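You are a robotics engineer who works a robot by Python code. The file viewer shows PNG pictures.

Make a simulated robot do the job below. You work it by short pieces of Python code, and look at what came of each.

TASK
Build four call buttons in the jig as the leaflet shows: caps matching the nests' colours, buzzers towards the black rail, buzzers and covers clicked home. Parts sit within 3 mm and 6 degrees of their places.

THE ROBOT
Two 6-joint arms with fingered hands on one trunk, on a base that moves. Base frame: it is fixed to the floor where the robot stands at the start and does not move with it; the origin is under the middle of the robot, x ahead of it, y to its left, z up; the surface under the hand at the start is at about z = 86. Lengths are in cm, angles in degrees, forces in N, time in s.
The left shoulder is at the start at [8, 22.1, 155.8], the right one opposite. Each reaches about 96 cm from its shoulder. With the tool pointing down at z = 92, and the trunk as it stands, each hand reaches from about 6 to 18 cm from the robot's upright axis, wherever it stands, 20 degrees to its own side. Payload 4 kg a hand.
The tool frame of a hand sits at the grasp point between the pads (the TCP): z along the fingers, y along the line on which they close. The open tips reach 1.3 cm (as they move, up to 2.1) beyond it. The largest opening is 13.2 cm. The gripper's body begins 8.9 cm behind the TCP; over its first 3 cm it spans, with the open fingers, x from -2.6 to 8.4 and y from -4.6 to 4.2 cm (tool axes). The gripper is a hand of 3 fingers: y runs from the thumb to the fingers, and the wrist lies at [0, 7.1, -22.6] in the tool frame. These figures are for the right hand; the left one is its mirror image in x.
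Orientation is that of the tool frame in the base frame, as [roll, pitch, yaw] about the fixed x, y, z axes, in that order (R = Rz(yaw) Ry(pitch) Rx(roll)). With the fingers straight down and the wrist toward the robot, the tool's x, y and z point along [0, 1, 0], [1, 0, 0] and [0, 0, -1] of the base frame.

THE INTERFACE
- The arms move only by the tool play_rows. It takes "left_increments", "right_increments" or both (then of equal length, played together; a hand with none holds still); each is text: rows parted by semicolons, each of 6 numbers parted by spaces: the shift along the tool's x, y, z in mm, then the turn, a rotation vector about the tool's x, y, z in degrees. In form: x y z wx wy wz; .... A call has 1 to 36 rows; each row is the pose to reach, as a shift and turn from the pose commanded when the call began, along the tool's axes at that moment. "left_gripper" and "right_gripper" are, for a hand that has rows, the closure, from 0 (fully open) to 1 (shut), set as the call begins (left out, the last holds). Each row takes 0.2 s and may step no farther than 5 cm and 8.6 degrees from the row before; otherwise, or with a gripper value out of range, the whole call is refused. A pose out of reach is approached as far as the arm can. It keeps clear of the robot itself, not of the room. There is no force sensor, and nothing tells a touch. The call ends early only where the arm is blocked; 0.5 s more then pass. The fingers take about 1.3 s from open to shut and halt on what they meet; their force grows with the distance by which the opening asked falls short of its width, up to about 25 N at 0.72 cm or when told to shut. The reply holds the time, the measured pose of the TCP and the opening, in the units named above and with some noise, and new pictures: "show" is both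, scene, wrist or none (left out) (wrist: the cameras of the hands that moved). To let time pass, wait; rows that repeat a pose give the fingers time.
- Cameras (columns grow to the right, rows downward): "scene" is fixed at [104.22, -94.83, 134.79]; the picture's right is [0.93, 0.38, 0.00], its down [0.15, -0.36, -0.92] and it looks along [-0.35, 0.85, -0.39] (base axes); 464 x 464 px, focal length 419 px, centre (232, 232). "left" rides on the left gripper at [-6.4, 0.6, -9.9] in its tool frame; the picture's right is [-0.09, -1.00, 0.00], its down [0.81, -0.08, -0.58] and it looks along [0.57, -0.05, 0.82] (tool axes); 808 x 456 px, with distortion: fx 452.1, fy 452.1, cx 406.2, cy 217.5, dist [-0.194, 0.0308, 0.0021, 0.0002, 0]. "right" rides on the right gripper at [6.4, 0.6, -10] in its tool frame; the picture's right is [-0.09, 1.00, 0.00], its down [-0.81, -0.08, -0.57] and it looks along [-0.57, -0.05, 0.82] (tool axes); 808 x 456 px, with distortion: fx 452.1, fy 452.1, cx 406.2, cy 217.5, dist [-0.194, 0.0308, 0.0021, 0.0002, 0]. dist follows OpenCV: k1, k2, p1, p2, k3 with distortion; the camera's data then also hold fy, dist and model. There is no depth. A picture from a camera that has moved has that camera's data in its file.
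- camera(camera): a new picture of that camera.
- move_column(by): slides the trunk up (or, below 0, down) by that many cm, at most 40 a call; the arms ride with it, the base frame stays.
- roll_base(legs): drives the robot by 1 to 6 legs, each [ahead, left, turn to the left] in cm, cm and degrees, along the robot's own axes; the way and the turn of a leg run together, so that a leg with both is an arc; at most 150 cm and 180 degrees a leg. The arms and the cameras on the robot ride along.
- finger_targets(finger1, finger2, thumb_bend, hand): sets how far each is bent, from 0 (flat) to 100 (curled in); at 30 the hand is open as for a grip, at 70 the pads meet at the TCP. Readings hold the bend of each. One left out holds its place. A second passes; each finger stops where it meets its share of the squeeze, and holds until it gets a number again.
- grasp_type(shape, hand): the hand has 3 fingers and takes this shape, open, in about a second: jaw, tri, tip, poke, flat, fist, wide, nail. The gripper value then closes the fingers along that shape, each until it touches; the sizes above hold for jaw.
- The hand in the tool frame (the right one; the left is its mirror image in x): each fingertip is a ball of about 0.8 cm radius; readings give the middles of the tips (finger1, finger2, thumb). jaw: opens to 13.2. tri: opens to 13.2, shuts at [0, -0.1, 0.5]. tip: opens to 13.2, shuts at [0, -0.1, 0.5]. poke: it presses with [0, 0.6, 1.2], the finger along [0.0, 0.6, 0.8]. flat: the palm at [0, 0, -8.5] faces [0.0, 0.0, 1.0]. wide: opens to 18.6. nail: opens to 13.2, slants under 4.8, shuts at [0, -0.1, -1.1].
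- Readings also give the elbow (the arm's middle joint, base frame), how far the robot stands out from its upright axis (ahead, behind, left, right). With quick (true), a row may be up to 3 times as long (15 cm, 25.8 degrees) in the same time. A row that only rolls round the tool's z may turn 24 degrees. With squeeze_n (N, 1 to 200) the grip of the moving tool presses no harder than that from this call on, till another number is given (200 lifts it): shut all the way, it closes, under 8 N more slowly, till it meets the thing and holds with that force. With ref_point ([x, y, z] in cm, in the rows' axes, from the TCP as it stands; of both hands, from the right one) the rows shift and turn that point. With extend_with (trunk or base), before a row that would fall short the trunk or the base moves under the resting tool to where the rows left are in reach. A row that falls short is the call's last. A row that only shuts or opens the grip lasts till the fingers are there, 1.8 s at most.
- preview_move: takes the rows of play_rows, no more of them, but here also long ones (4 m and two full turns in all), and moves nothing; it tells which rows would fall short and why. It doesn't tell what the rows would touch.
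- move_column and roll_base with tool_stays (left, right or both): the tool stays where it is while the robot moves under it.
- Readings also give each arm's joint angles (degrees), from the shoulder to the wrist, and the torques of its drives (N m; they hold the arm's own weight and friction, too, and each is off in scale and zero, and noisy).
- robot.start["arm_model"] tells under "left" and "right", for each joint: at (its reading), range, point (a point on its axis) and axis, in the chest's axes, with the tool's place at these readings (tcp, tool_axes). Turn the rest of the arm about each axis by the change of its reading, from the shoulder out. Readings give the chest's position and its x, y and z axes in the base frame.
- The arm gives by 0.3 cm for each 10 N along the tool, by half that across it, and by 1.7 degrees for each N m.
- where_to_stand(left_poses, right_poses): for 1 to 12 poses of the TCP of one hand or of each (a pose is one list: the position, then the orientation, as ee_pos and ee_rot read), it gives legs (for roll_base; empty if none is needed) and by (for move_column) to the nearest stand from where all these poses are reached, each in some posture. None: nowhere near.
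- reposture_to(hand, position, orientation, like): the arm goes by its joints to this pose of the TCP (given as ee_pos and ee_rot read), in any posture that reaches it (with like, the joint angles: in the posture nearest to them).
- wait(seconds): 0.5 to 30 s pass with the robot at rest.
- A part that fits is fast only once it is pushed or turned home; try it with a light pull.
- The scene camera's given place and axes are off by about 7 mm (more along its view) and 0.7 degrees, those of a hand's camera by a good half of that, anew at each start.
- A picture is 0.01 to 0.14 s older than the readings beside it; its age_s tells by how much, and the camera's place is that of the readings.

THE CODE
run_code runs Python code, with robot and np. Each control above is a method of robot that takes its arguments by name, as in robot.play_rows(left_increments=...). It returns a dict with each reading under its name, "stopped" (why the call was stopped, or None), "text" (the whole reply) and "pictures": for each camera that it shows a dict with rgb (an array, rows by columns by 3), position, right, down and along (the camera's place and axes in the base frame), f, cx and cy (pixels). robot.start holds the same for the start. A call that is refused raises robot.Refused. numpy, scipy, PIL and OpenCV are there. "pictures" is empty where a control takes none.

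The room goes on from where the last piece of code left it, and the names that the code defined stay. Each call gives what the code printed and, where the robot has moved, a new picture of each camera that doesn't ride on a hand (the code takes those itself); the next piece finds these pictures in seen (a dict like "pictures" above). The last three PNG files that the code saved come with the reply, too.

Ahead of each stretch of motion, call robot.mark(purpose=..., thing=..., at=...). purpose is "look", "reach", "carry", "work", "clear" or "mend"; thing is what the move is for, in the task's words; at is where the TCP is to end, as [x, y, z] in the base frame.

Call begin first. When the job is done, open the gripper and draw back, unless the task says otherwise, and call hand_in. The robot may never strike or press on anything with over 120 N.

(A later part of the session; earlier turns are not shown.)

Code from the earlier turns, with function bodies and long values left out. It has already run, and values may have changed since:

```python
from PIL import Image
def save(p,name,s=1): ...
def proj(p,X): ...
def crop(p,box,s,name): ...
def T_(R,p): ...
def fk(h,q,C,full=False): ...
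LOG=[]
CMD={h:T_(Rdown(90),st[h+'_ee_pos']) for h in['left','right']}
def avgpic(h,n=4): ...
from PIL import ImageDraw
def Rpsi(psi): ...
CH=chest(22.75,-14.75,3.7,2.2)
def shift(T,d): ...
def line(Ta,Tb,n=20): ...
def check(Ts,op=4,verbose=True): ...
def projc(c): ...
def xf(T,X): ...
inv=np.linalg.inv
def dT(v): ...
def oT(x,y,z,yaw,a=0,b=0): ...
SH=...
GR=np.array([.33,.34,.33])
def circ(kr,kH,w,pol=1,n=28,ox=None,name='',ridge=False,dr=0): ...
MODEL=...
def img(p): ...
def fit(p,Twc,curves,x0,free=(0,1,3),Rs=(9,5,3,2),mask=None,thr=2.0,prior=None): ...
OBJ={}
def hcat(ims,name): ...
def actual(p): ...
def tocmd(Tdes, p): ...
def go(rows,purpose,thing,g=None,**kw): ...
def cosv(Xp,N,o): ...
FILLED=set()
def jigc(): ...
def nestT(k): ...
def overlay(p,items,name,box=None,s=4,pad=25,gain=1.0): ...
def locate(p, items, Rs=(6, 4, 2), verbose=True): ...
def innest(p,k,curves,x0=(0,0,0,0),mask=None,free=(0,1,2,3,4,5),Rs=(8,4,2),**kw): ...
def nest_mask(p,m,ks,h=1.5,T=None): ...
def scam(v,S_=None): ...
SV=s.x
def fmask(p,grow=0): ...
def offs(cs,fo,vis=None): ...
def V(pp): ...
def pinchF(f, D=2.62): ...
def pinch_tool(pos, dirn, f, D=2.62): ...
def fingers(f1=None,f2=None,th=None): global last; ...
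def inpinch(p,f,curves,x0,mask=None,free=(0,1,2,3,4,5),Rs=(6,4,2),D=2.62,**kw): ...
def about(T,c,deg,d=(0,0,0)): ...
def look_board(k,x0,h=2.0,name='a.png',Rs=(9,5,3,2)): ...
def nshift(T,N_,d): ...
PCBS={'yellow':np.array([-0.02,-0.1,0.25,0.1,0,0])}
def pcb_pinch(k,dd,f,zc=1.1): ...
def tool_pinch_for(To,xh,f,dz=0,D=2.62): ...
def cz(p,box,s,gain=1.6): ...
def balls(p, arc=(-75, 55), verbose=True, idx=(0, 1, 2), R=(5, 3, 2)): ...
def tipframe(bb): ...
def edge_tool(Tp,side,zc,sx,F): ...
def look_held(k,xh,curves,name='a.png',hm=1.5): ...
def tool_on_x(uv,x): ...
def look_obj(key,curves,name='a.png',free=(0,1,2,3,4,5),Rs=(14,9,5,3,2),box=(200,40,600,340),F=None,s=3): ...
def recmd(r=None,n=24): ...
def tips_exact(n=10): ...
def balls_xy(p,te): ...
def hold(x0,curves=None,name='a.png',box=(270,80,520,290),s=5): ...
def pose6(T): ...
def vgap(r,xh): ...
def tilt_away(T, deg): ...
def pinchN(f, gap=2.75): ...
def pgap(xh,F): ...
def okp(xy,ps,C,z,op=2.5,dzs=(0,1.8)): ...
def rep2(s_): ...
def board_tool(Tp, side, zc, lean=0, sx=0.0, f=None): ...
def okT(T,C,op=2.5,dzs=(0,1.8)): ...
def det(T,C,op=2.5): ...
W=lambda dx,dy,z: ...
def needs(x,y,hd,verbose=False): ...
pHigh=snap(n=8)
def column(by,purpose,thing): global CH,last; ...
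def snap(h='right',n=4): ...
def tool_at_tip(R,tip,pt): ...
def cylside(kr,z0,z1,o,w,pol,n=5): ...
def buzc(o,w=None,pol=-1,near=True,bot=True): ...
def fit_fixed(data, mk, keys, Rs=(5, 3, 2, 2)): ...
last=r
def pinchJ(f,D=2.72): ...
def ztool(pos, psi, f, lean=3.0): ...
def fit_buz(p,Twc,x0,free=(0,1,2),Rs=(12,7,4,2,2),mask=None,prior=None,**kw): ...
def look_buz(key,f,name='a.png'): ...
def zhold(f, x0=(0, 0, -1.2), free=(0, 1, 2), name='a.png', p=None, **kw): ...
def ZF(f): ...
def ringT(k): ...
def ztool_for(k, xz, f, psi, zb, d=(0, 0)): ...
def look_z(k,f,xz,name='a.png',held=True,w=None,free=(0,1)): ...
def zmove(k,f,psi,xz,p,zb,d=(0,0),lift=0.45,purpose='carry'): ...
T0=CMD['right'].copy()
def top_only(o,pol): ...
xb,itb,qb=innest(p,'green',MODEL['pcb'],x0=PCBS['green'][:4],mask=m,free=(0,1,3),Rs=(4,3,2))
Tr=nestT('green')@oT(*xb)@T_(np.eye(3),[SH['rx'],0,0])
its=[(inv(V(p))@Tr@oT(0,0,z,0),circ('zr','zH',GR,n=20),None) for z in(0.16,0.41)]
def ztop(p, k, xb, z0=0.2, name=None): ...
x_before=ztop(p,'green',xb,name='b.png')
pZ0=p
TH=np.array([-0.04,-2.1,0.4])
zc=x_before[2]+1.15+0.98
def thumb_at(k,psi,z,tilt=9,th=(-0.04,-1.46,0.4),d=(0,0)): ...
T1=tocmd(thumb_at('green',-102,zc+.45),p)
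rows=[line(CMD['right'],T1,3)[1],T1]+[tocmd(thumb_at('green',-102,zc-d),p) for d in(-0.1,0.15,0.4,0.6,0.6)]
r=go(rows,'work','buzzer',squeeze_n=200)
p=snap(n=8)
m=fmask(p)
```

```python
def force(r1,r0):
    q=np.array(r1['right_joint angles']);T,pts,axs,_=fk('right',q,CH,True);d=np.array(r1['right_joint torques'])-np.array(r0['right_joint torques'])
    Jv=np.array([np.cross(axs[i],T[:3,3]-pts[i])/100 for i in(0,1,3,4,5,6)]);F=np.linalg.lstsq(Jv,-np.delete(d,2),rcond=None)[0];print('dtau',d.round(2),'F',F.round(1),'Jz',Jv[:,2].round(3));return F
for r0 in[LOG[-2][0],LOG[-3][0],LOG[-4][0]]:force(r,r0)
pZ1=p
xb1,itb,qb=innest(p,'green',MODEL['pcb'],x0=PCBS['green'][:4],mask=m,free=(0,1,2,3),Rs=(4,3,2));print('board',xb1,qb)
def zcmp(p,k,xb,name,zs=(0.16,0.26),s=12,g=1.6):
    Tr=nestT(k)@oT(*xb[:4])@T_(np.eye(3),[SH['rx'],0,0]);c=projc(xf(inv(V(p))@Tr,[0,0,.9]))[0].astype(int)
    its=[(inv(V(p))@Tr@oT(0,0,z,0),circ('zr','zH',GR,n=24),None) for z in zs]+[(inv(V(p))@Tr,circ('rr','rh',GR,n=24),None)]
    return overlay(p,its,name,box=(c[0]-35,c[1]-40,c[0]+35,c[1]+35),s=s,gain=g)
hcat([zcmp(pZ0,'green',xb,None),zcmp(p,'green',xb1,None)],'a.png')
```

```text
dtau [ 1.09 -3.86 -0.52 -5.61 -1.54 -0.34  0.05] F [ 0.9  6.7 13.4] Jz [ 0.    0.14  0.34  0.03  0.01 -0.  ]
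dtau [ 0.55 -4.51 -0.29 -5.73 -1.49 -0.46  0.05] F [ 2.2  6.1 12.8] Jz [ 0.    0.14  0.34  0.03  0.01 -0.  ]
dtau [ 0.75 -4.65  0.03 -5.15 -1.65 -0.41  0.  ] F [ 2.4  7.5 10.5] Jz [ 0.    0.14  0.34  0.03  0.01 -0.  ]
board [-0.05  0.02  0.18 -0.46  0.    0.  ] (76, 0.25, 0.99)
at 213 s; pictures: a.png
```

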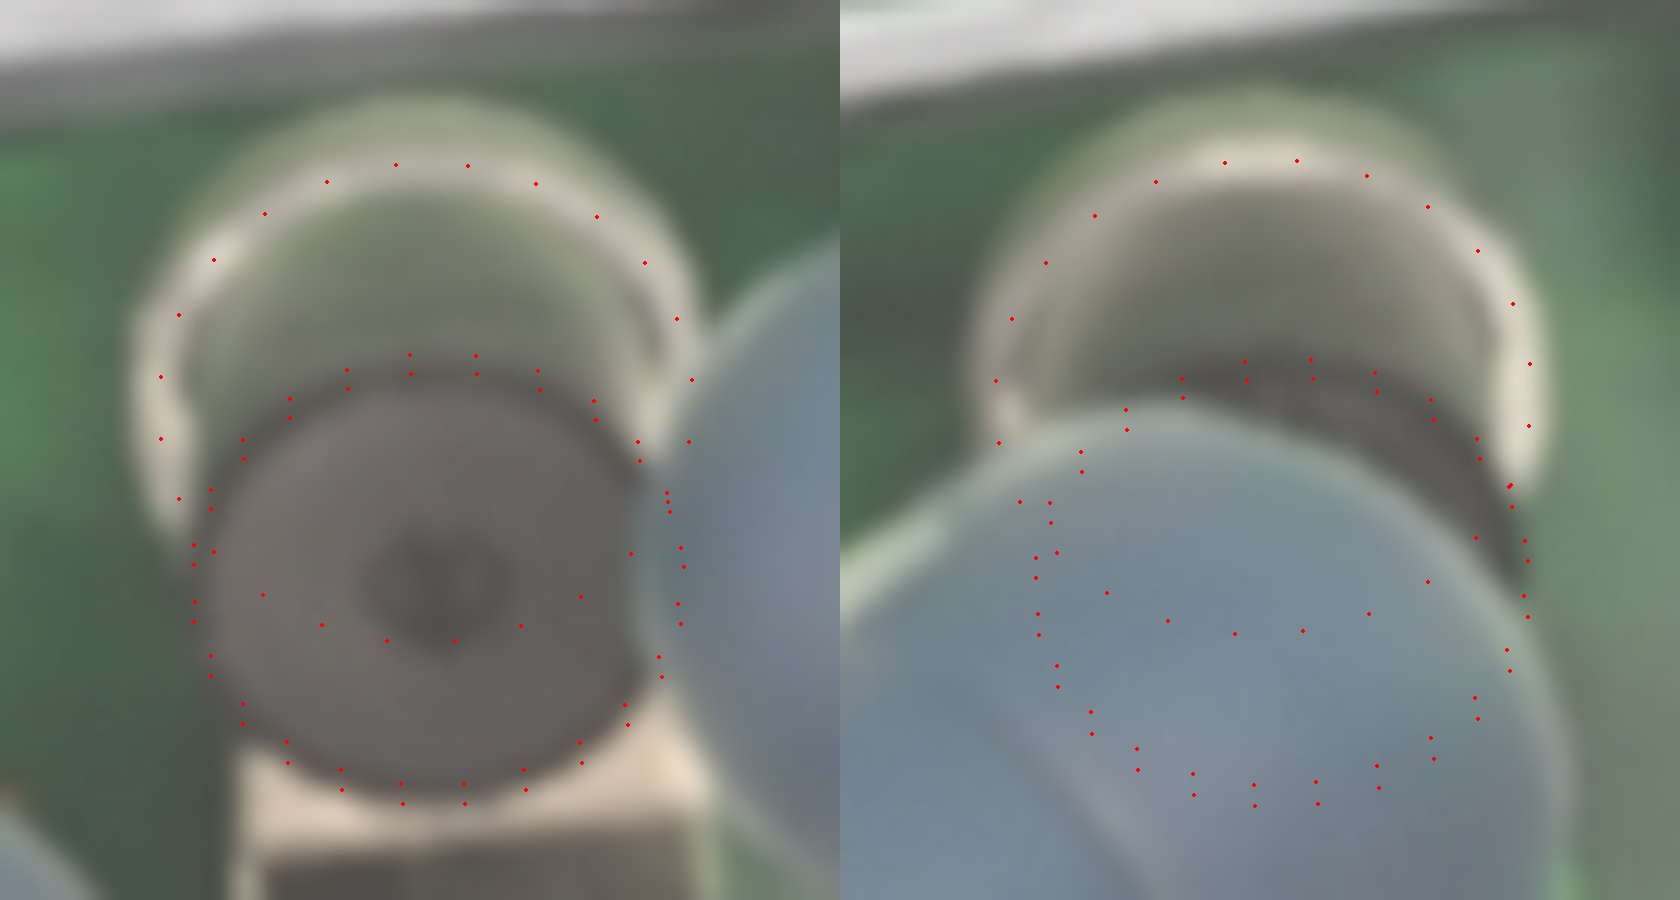

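```python
NG=nestT('green');T0=CMD['right'].copy()
r=go([nshift(T0,NG,[0,0.2,-0.2]),nshift(T0,NG,[0,0.35,-0.35]),nshift(T0,NG,[0,0.35,-0.35])],'work','buzzer');print(r['right_fingertips']);force(r,LOG[-3][0])
pp=snap(n=6);locate(pp,[(oT(*OBJ['jig']),jigc(),nest_mask(pp,fmask(pp),FILLED,1.6))])
xb2,itb,qb=innest(pp,'green',MODEL['pcb'],x0=xb1,mask=fmask(pp),free=(0,1,2,3),Rs=(4,3,2));print('board',xb2,qb)
T1=pZ0['cmd']
r=go([nshift(T0,NG,[0,0.2,0.3]),nshift(T0,NG,[0,0.15,1.05]),line(nshift(T0,NG,[0,0.15,1.1]),T1,3)[1],T1],'clear','buzzer')
p=snap(n=10);m=fmask(p);locate(p,[(oT(*OBJ['jig']),jigc(),nest_mask(p,m.copy(),FILLED,1.6))]);pZ2=p
xb3,itb,qb=innest(p,'green',MODEL['pcb'],x0=xb2,mask=m,free=(0,1,2,3),Rs=(4,3,2));print('board',xb3,qb)
xb0,itb,qb=innest(pZ0,'green',MODEL['pcb'],x0=xb,mask=fmask(pZ0),free=(0,1,2,3),Rs=(4,3,2));print('board before',xb0,qb)
ztop(pZ0,'green',xb0);ztop(p,'green',xb3)
hcat([zcmp(pZ0,'green',xb0,None,s=8),zcmp(pp,'green',xb2,None,s=8),zcmp(p,'green',xb3,None,s=8)],'a.png')
```

```text
t 214.6 stopped None base [24.54, -20.2, 14.4] chest [24.46, -20.14, 158.14]
right [49.56, -32.19, 90.49] [171.8, -0.6, -12.0] w 1.07 q [-4.5, -38.8, 0.0, 113.5, 30.9, -60.4, 108.8] err [-0.01  0.44  1.09] [0.51 0.27 0.13]
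[[1.19, 1.35, 0.5], [-1.21, 1.4, 0.46], [-0.03, -0.95, 0.23]]
dtau [-0.82 -5.34  0.41 -8.36 -0.89 -0.47  0.19] F [ 3.2  0.8 21.2] Jz [ 0.    0.14  0.34  0.03  0.01 -0.  ]
located [ 49.56 -32.24  90.54] psi -102.11 tilt [-1.28 -8.12] vs meas [-0.01 -0.01  0.05  0.02 -0.08 -0.03] vs cmd [-0.02  0.39  1.14] 82 med 0.14
board [-0.11 -0.    0.16 -0.45  0.    0.  ] (65, 0.22, 0.97)
t 216.0 stopped None base [24.54, -20.2, 14.4] chest [24.44, -20.23, 158.04]
right [49.17, -31.5, 90.96] [176.2, 0.9, -11.8] w 1.3 q [1.2, -39.6, 0.0, 114.0, 37.0, -63.5, 101.6] err [-0.14  0.12  0.33] [-0.41  0.08 -0.13]
located [ 49.26 -31.72  90.98] psi -101.79 tilt [-1.79 -3.56] vs meas [ 0.08  0.13 -0.03  0.01 -0.09  0.03] vs cmd [-0.05 -0.09  0.35] 90 med 0.15
board [-0.32  0.09 -0.06  6.84  0.    0.  ] (29, 0.49, 0.62)
board before [-0.09  0.16  0.18 -0.03  0.    0.  ] (52, 0.32, 0.87)
buzzer foot: y -0.038 z 0.235 (38, 0.53, 0.66)
buzzer foot: y 0.110 z 0.521 (31, 0.4, 0.74)
at 216 s; pictures: scene, a.png
```

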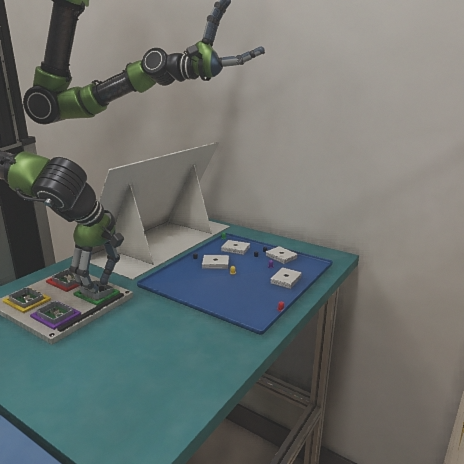

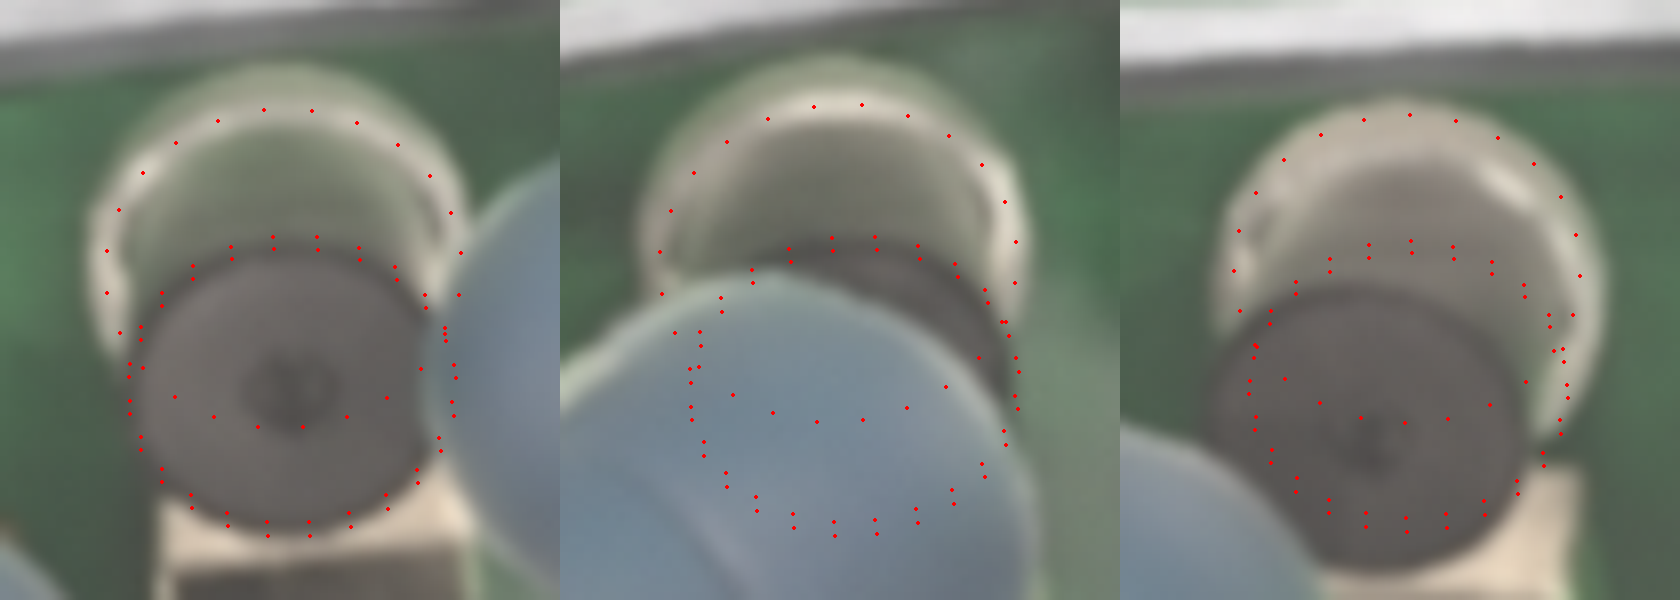

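```python
def fit_shell(p,k,x0s,m=None,Rs=(8,5,3,2)):
    m=fmask(p) if m is None else m;best=None
    for x0 in x0s:
        xs,it,q=innest(p,k,MODEL['base2'],x0=x0,mask=m,Rs=Rs);sc=q[0]*q[2] if q[0] else 0
        if best is None or sc>best[0]:best=(sc,xs,it,q)
    print('shell',best[1],best[3]);return best[1],best[2]
xs,its=fit_shell(p,'green',[(0,0,.07,0,0,0),(0,-.4,.35,0,-7,0),(0,.4,.35,0,7,0),(0,-.3,.3,5,-7,0),(0,-.3,.3,-5,-7,0)])
overlay(p,[its],'a.png',box=(200,0,600,330),s=4,gain=1.2)
s=avgpic('scene',10);crop(s,(0,265,130,345),10,'s.png')
```

```text
shell [-0.08  0.05  0.38  0.13 -9.52  0.17] (63, 0.26, 1.0)
at 216 s; pictures: a.png, s.png
```

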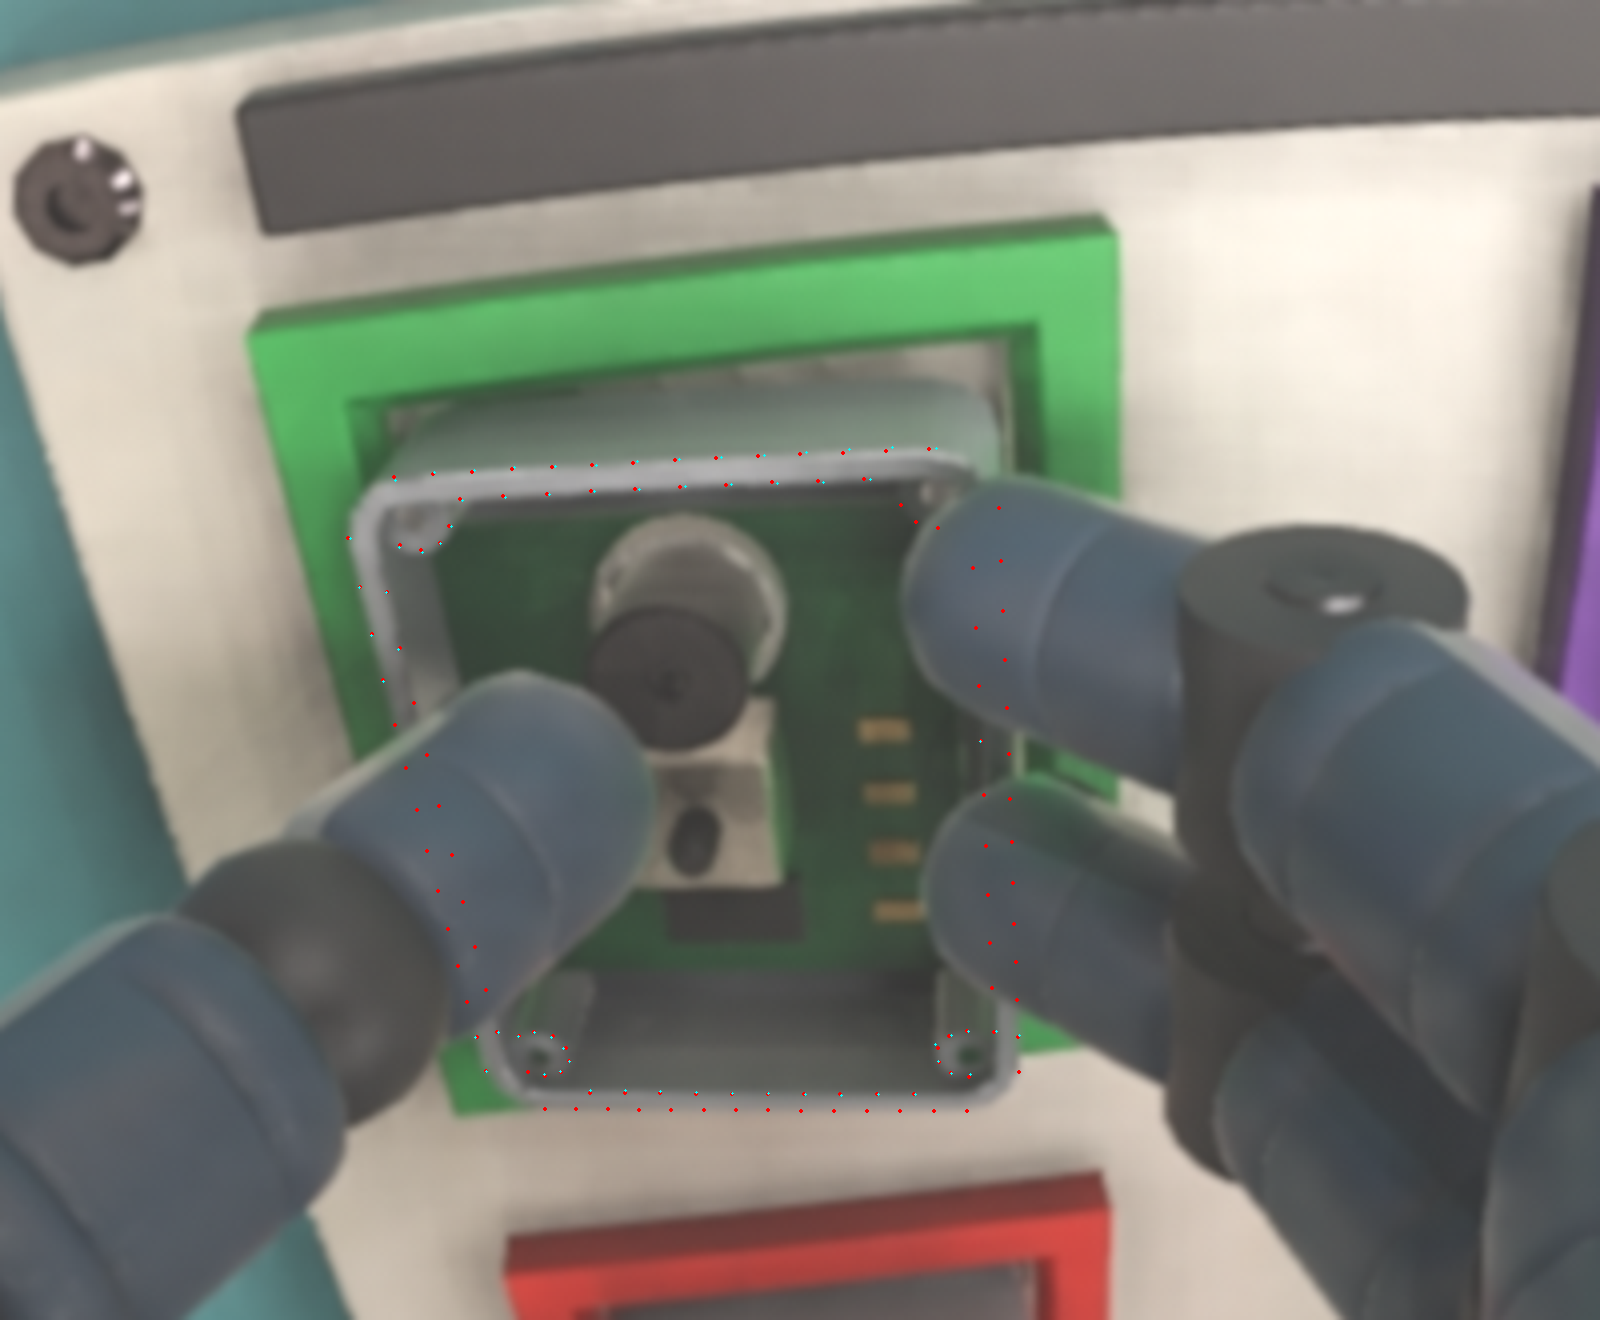

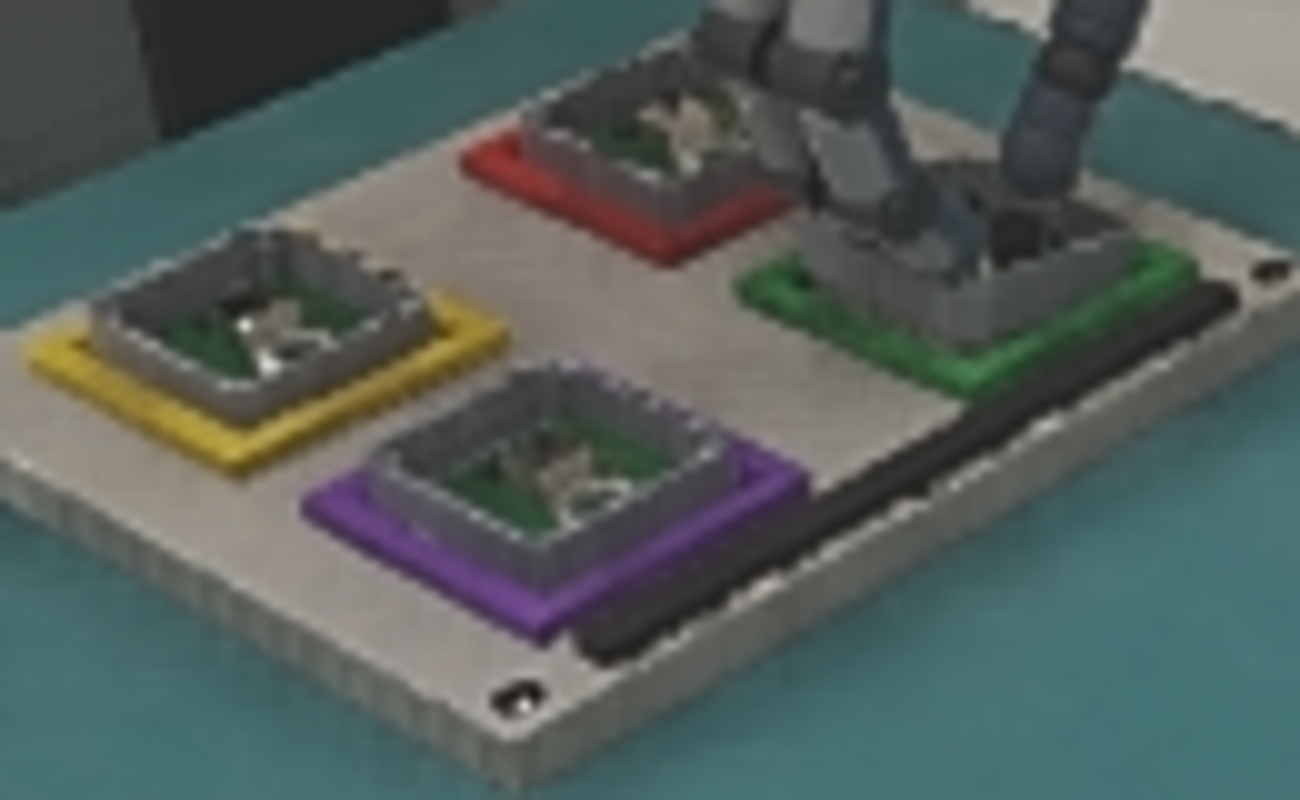

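```python
p=snap(n=10);m=fmask(p);locate(p,[(oT(*OBJ['jig']),jigc(),nest_mask(p,m.copy(),FILLED,2.1))])
xs,its=fit_shell(p,'green',[xs])
xb,itb,qb=innest(p,'green',MODEL['pcb'],x0=pose6(oT(*xs)@oT(0,0,.15,0)),mask=m,Rs=(6,4,3,2));print('board',xb,qb,'in shell',pose6(inv(oT(*xs))@oT(*xb)))
te=tips_exact(8);print(te,last['right_fingertips'])
print('tips in shell',xf(inv(NG@oT(*xs))@actual(p),te-[.04,0,0]))
print('bottom edges',xf(oT(*xs),[[0,2.31,-.07],[0,-2.31,-.07]]))
overlay(p,[its,itb],'a.png',box=(270,70,500,300),s=6,gain=1.3)
sc=scam(SV,s);im=Image.fromarray(np.clip(s['rgb']*1.3,0,255).astype(np.uint8)).crop((65,272,125,312)).resize((1500,1000),Image.BICUBIC);d=ImageDraw.Draw(im)
for z,col in((-.07,'yellow'),(1.35,'red')):
    P=np.array([(a*3.01*t,b*2.31*u,z) for a in(-1,1) for b in(-1,1) for t,u in[(1,w) for w in np.linspace(0,.85,5)]+[(w,1) for w in np.linspace(0,.9,6)]])
    for u in proj(sc,xf(NG@oT(*xs),P)):x_,y_=(u[0]-65+.5)*25,(u[1]-272+.5)*25;d.ellipse([x_-3,y_-3,x_+3,y_+3],fill=col)
im.save('s.png')
```

```text
located [ 49.26 -31.72  90.98] psi -101.79 tilt [-1.79 -3.56] vs meas [ 0.08  0.13 -0.03  0.01 -0.09  0.03] vs cmd [-0.05 -0.09  0.35] 89 med 0.15
shell [-0.07  0.05  0.4   0.06 -9.38  0.08] (64, 0.24, 1.0)
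board [-0.16  0.2   0.58 -0.57 -9.55 -0.78] (81, 0.23, 0.93) in shell [-0.09  0.12  0.2  -0.69 -0.17 -0.76]
[[ 1.02  1.64  0.44]
 [-1.37  1.64  0.41]
 [-0.15 -1.75  0.15]] [[1.23, 1.86, 0.69], [-1.11, 1.91, 0.76], [0.04, -1.55, 0.42]]
tips in shell [[ 2.14 -2.3   2.35]
 [-0.25 -2.31  2.42]
 [ 0.96  1.04  2.98]]
bottom edges [[-0.07  2.32 -0.05]
 [-0.07 -2.24  0.7 ]]
at 216 s; pictures: scene, a.png, s.png
```

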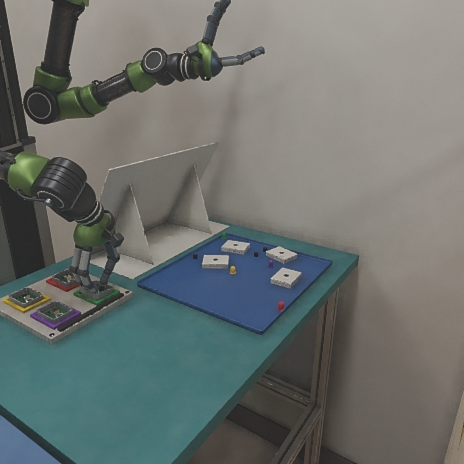

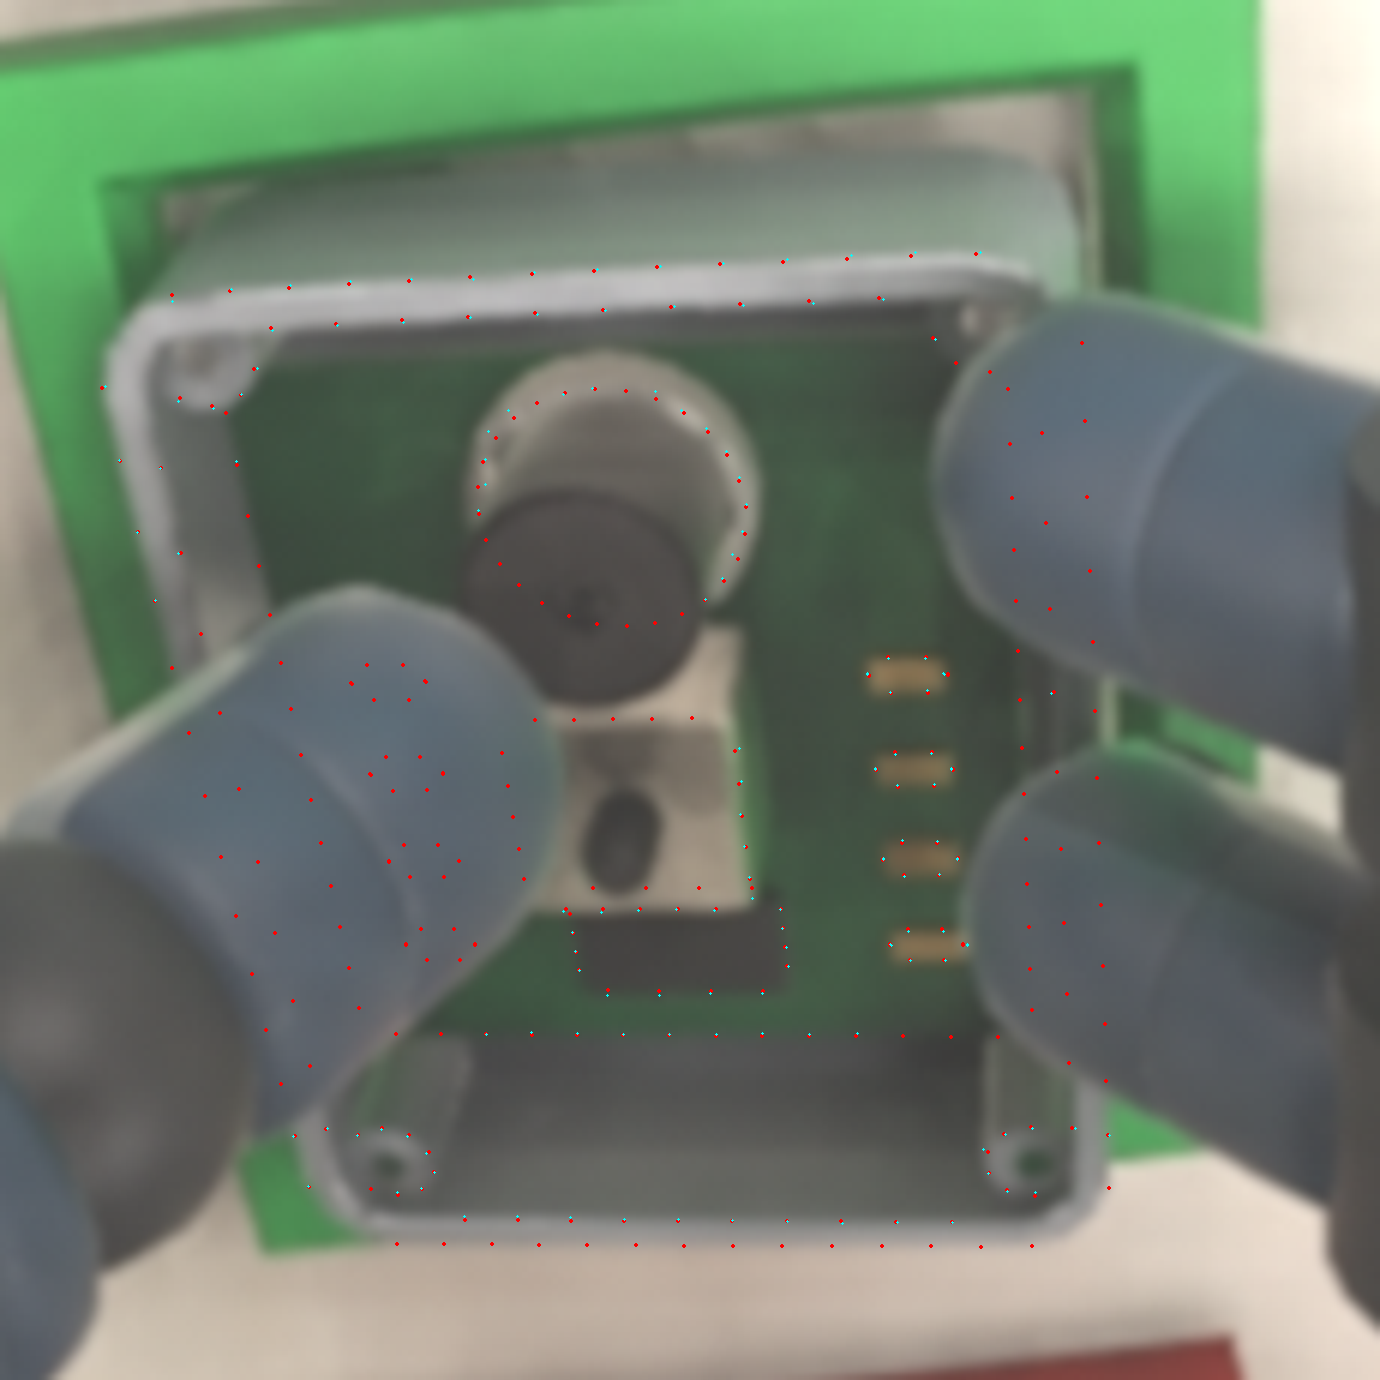

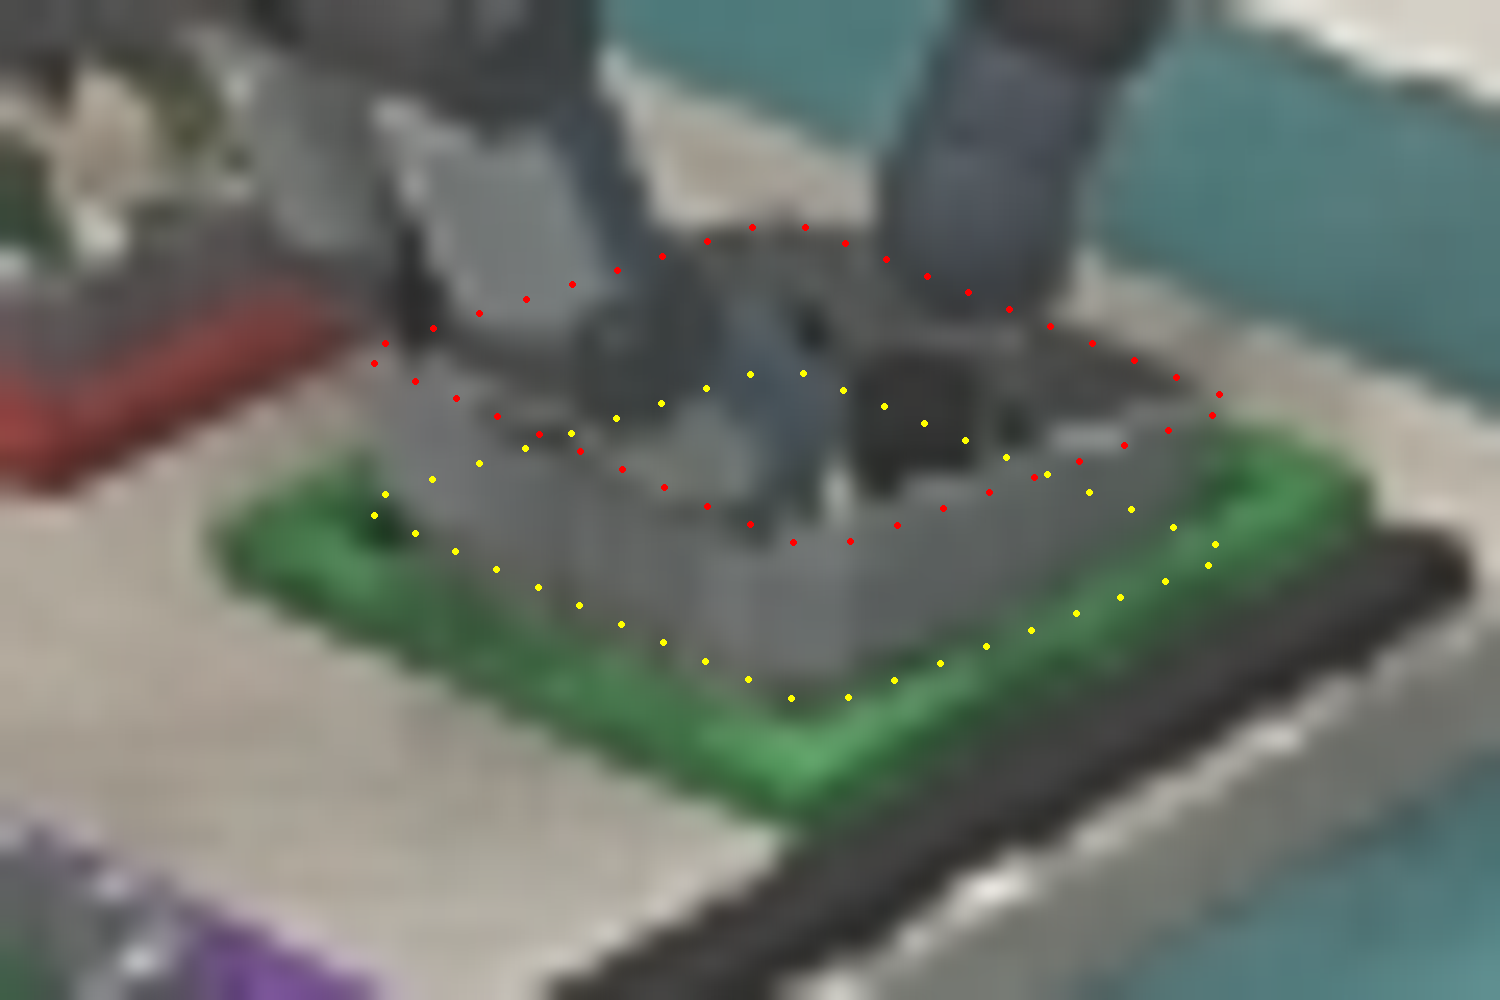

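```python
T0=CMD['right'].copy()
rows=[nshift(T0,NG,d) for d in([0,-0.35,-0.03],[0,-0.7,-0.05],[0,-1.0,0],[0,-1.1,0.4],[0,-0.9,0.9])];print(check(rows,1.5))
r=go(rows,'mend','base shell');print(r['right_fingertips'])
p=snap(n=10);m=fmask(p);locate(p,[(oT(*OBJ['jig']),jigc(),nest_mask(p,m.copy(),FILLED,1.6))])
xs,its=fit_shell(p,'green',[(0,0,.07,0,0,0),(0,-.4,.35,0,-7,0),xs])
xb,itb,qb=innest(p,'green',MODEL['pcb'],x0=pose6(oT(*xs)@oT(-.08,0.08,.13,0)),mask=m,Rs=(6,4,3,2));print('board',xb,qb,'in shell',pose6(inv(oT(*xs))@oT(*xb)))
overlay(p,[its,itb],'a.png',box=(250,30,500,280),s=5,gain=1.3);pZ3=p
```

```text
rows 5 joint margin 9.2 stand clear 5.9 max dq [2. 0. 0. 1. 0. 1. 2.] tilt 4 
 low z [89.3 89.3 89.3 89.7 90.2] 
 q end [  6. -40.   0. 115.  38. -67.  98.]
True
t 217.6 stopped None base [24.54, -20.19, 14.4] chest [24.42, -20.17, 158.12]
right [49.16, -32.22, 91.7] [176.4, 1.1, -12.0] w 0.95 q [4.9, -40.5, 0.0, 115.7, 37.5, -66.2, 99.1] err [0.04 0.28 0.17] [-0.21 -0.13  0.05]
[[1.16, 0.91, 0.45], [-1.24, 0.93, 0.39], [0.0, -1.41, 0.36]]
located [ 49.11 -32.25  91.78] psi -101.89 tilt [-1.84 -3.29] vs meas [-0.01  0.04 -0.01  0.02 -0.04 -0.04] vs cmd [-0.01  0.25  0.26] 95 med 0.13
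shell [-0.16  0.01  0.2   0.65 -1.06  3.6 ] (53, 0.23, 0.96)
board [-0.21  0.17  0.18 -0.12  0.01  0.44] (61, 0.26, 0.89) in shell [-0.05  0.16 -0.02 -0.8   1.12 -3.14]
at 218 s; pictures: scene, a.png
```

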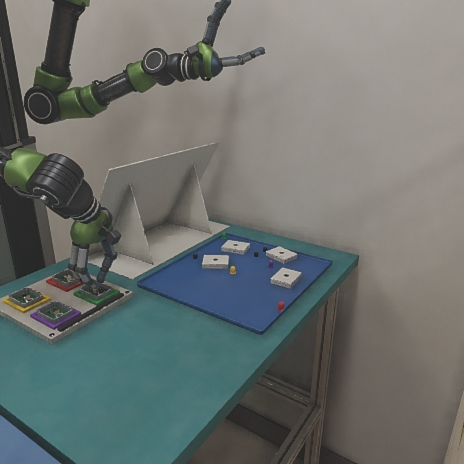

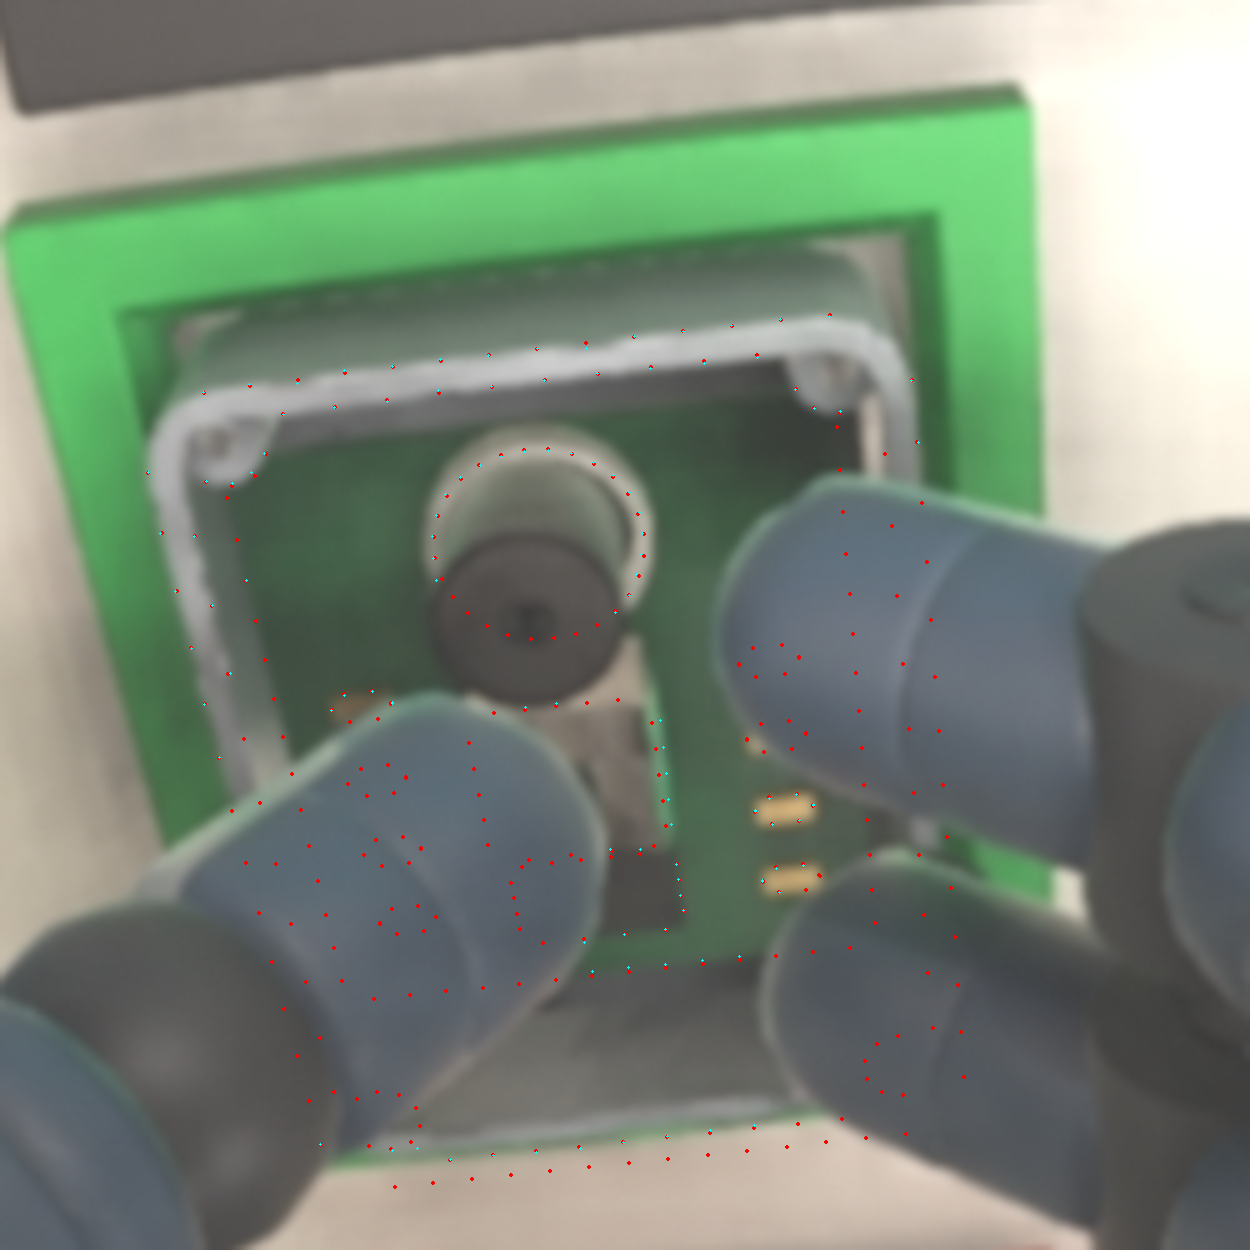

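```python
xs,its,q2=innest(p,'green',MODEL['base2'],x0=(-.1,0,0.07,0),mask=m,free=(0,1,3),Rs=(5,3,2));print('shell',xs,q2)
xb,itb,qb=innest(p,'green',MODEL['pcb'],x0=xb[:4],mask=m,free=(0,1,3),Rs=(4,3,2));print('board',xb,qb)
def zprof(p,k,xb):
    # the buzzer's top against the ring, both fitted in the picture; the ring is taken at its known height
    Tr=nestT(k)@oT(*xb[:4])@T_(np.eye(3),[SH['rx'],0,0]);Twc=inv(Tr)@V(p);m=fmask(p)
    ring=[dict(c,vis=lambda A,N,o:cosv(A,N,o)>-0.1) for c in MODEL['pcb'] if c['name']=='ring'];ring=offs(ring,lambda s:[-s['rx'],0,0],vis=lambda A,N,o:cosv(A,N,o)>-0.1)
    xr,obr,qr=fit(p,Twc,ring,[0,0,0,0],free=(0,1),mask=m,Rs=(3,2),thr=1.0)
    hole=circ('zh','zH',GR,pol=-1,n=12,name='hole',dr=0.02);far=[dict(c,vis=lambda A,N,o:cosv(A,N,o)<-0.25) for c in circ('zr','zH',GR,pol=-1,n=60,name='far')];near=[dict(c,vis=lambda A,N,o:cosv(A,N,o)>0.25) for c in circ('zr','zH',GR,pol=-1,n=60,name='near')]
    out=[];its=[(inv(Twc)@oT(*xr),ring,obr)]
    for cs in(hole,far,near,far+near):
        x,ob,q_=fit(p,Twc,cs,[xr[0],xr[1],0.2,0],free=(1,2),mask=m,Rs=(3,2),thr=0.6);out.append('%s y %.3f z %.3f n%d'%(cs[-1]['name'] if len(cs)==1 else 'both',x[1]-xr[1],x[2],q_[0]))
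    its.append((inv(Twc)@oT(*x),far+near,ob));print('ring',xr[:2].round(3),qr,*out,sep=' | ');return overlay(p,its,None,s=10,pad=14,gain=1.6)
hcat([zprof(pZ0,'green',xb0),zprof(p,'green',xb)],'a.png')
```

```text
shell [-0.06  0.04  0.07  0.23  0.    0.  ] (59, 0.3, 0.9)
board [-0.21  0.17  0.18 -0.23  0.    0.  ] (62, 0.33, 0.87)
ring | [ 0. -0.] | (14, 0.24, 1.0) | hole y 0.010 z 0.249 n12 | far y 0.021 z 0.258 n20 | near y 0.015 z 0.151 n17 | both y 0.019 z 0.251 n37
ring | [0.01 0.01] | (15, 0.26, 1.0) | hole y 0.014 z 0.342 n10 | far y 0.056 z 0.334 n18 | near y 0.036 z 0.233 n17 | both y 0.013 z 0.273 n33
at 218 s; pictures: a.png
```

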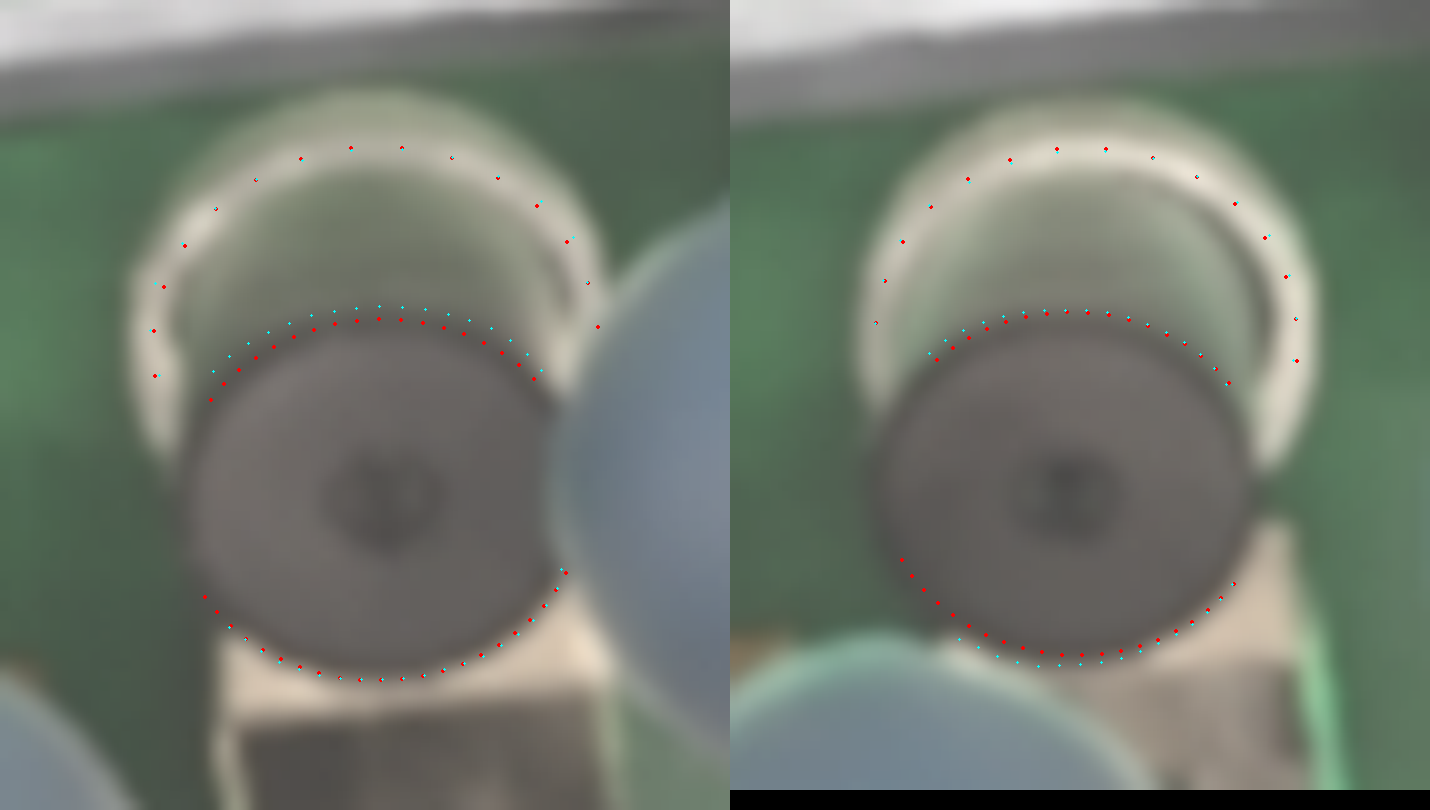

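```python
import inspect
p=snap('right',6)
save(p,'a.png')
crop(p,(280,60,560,330),4,'b.png')
crop(pHigh,(0,0,808,456),2,'c.png')
print(p.keys())
```

```text
dict_keys(['position', 'right', 'down', 'along', 'f', 'cx', 'cy', 'fy', 'dist', 'model', 'age_s', 'rgb', 'sd', 'cmd', 'meas', 'r', 'id'])
at 218 s; pictures: a.png, b.png, c.png
```

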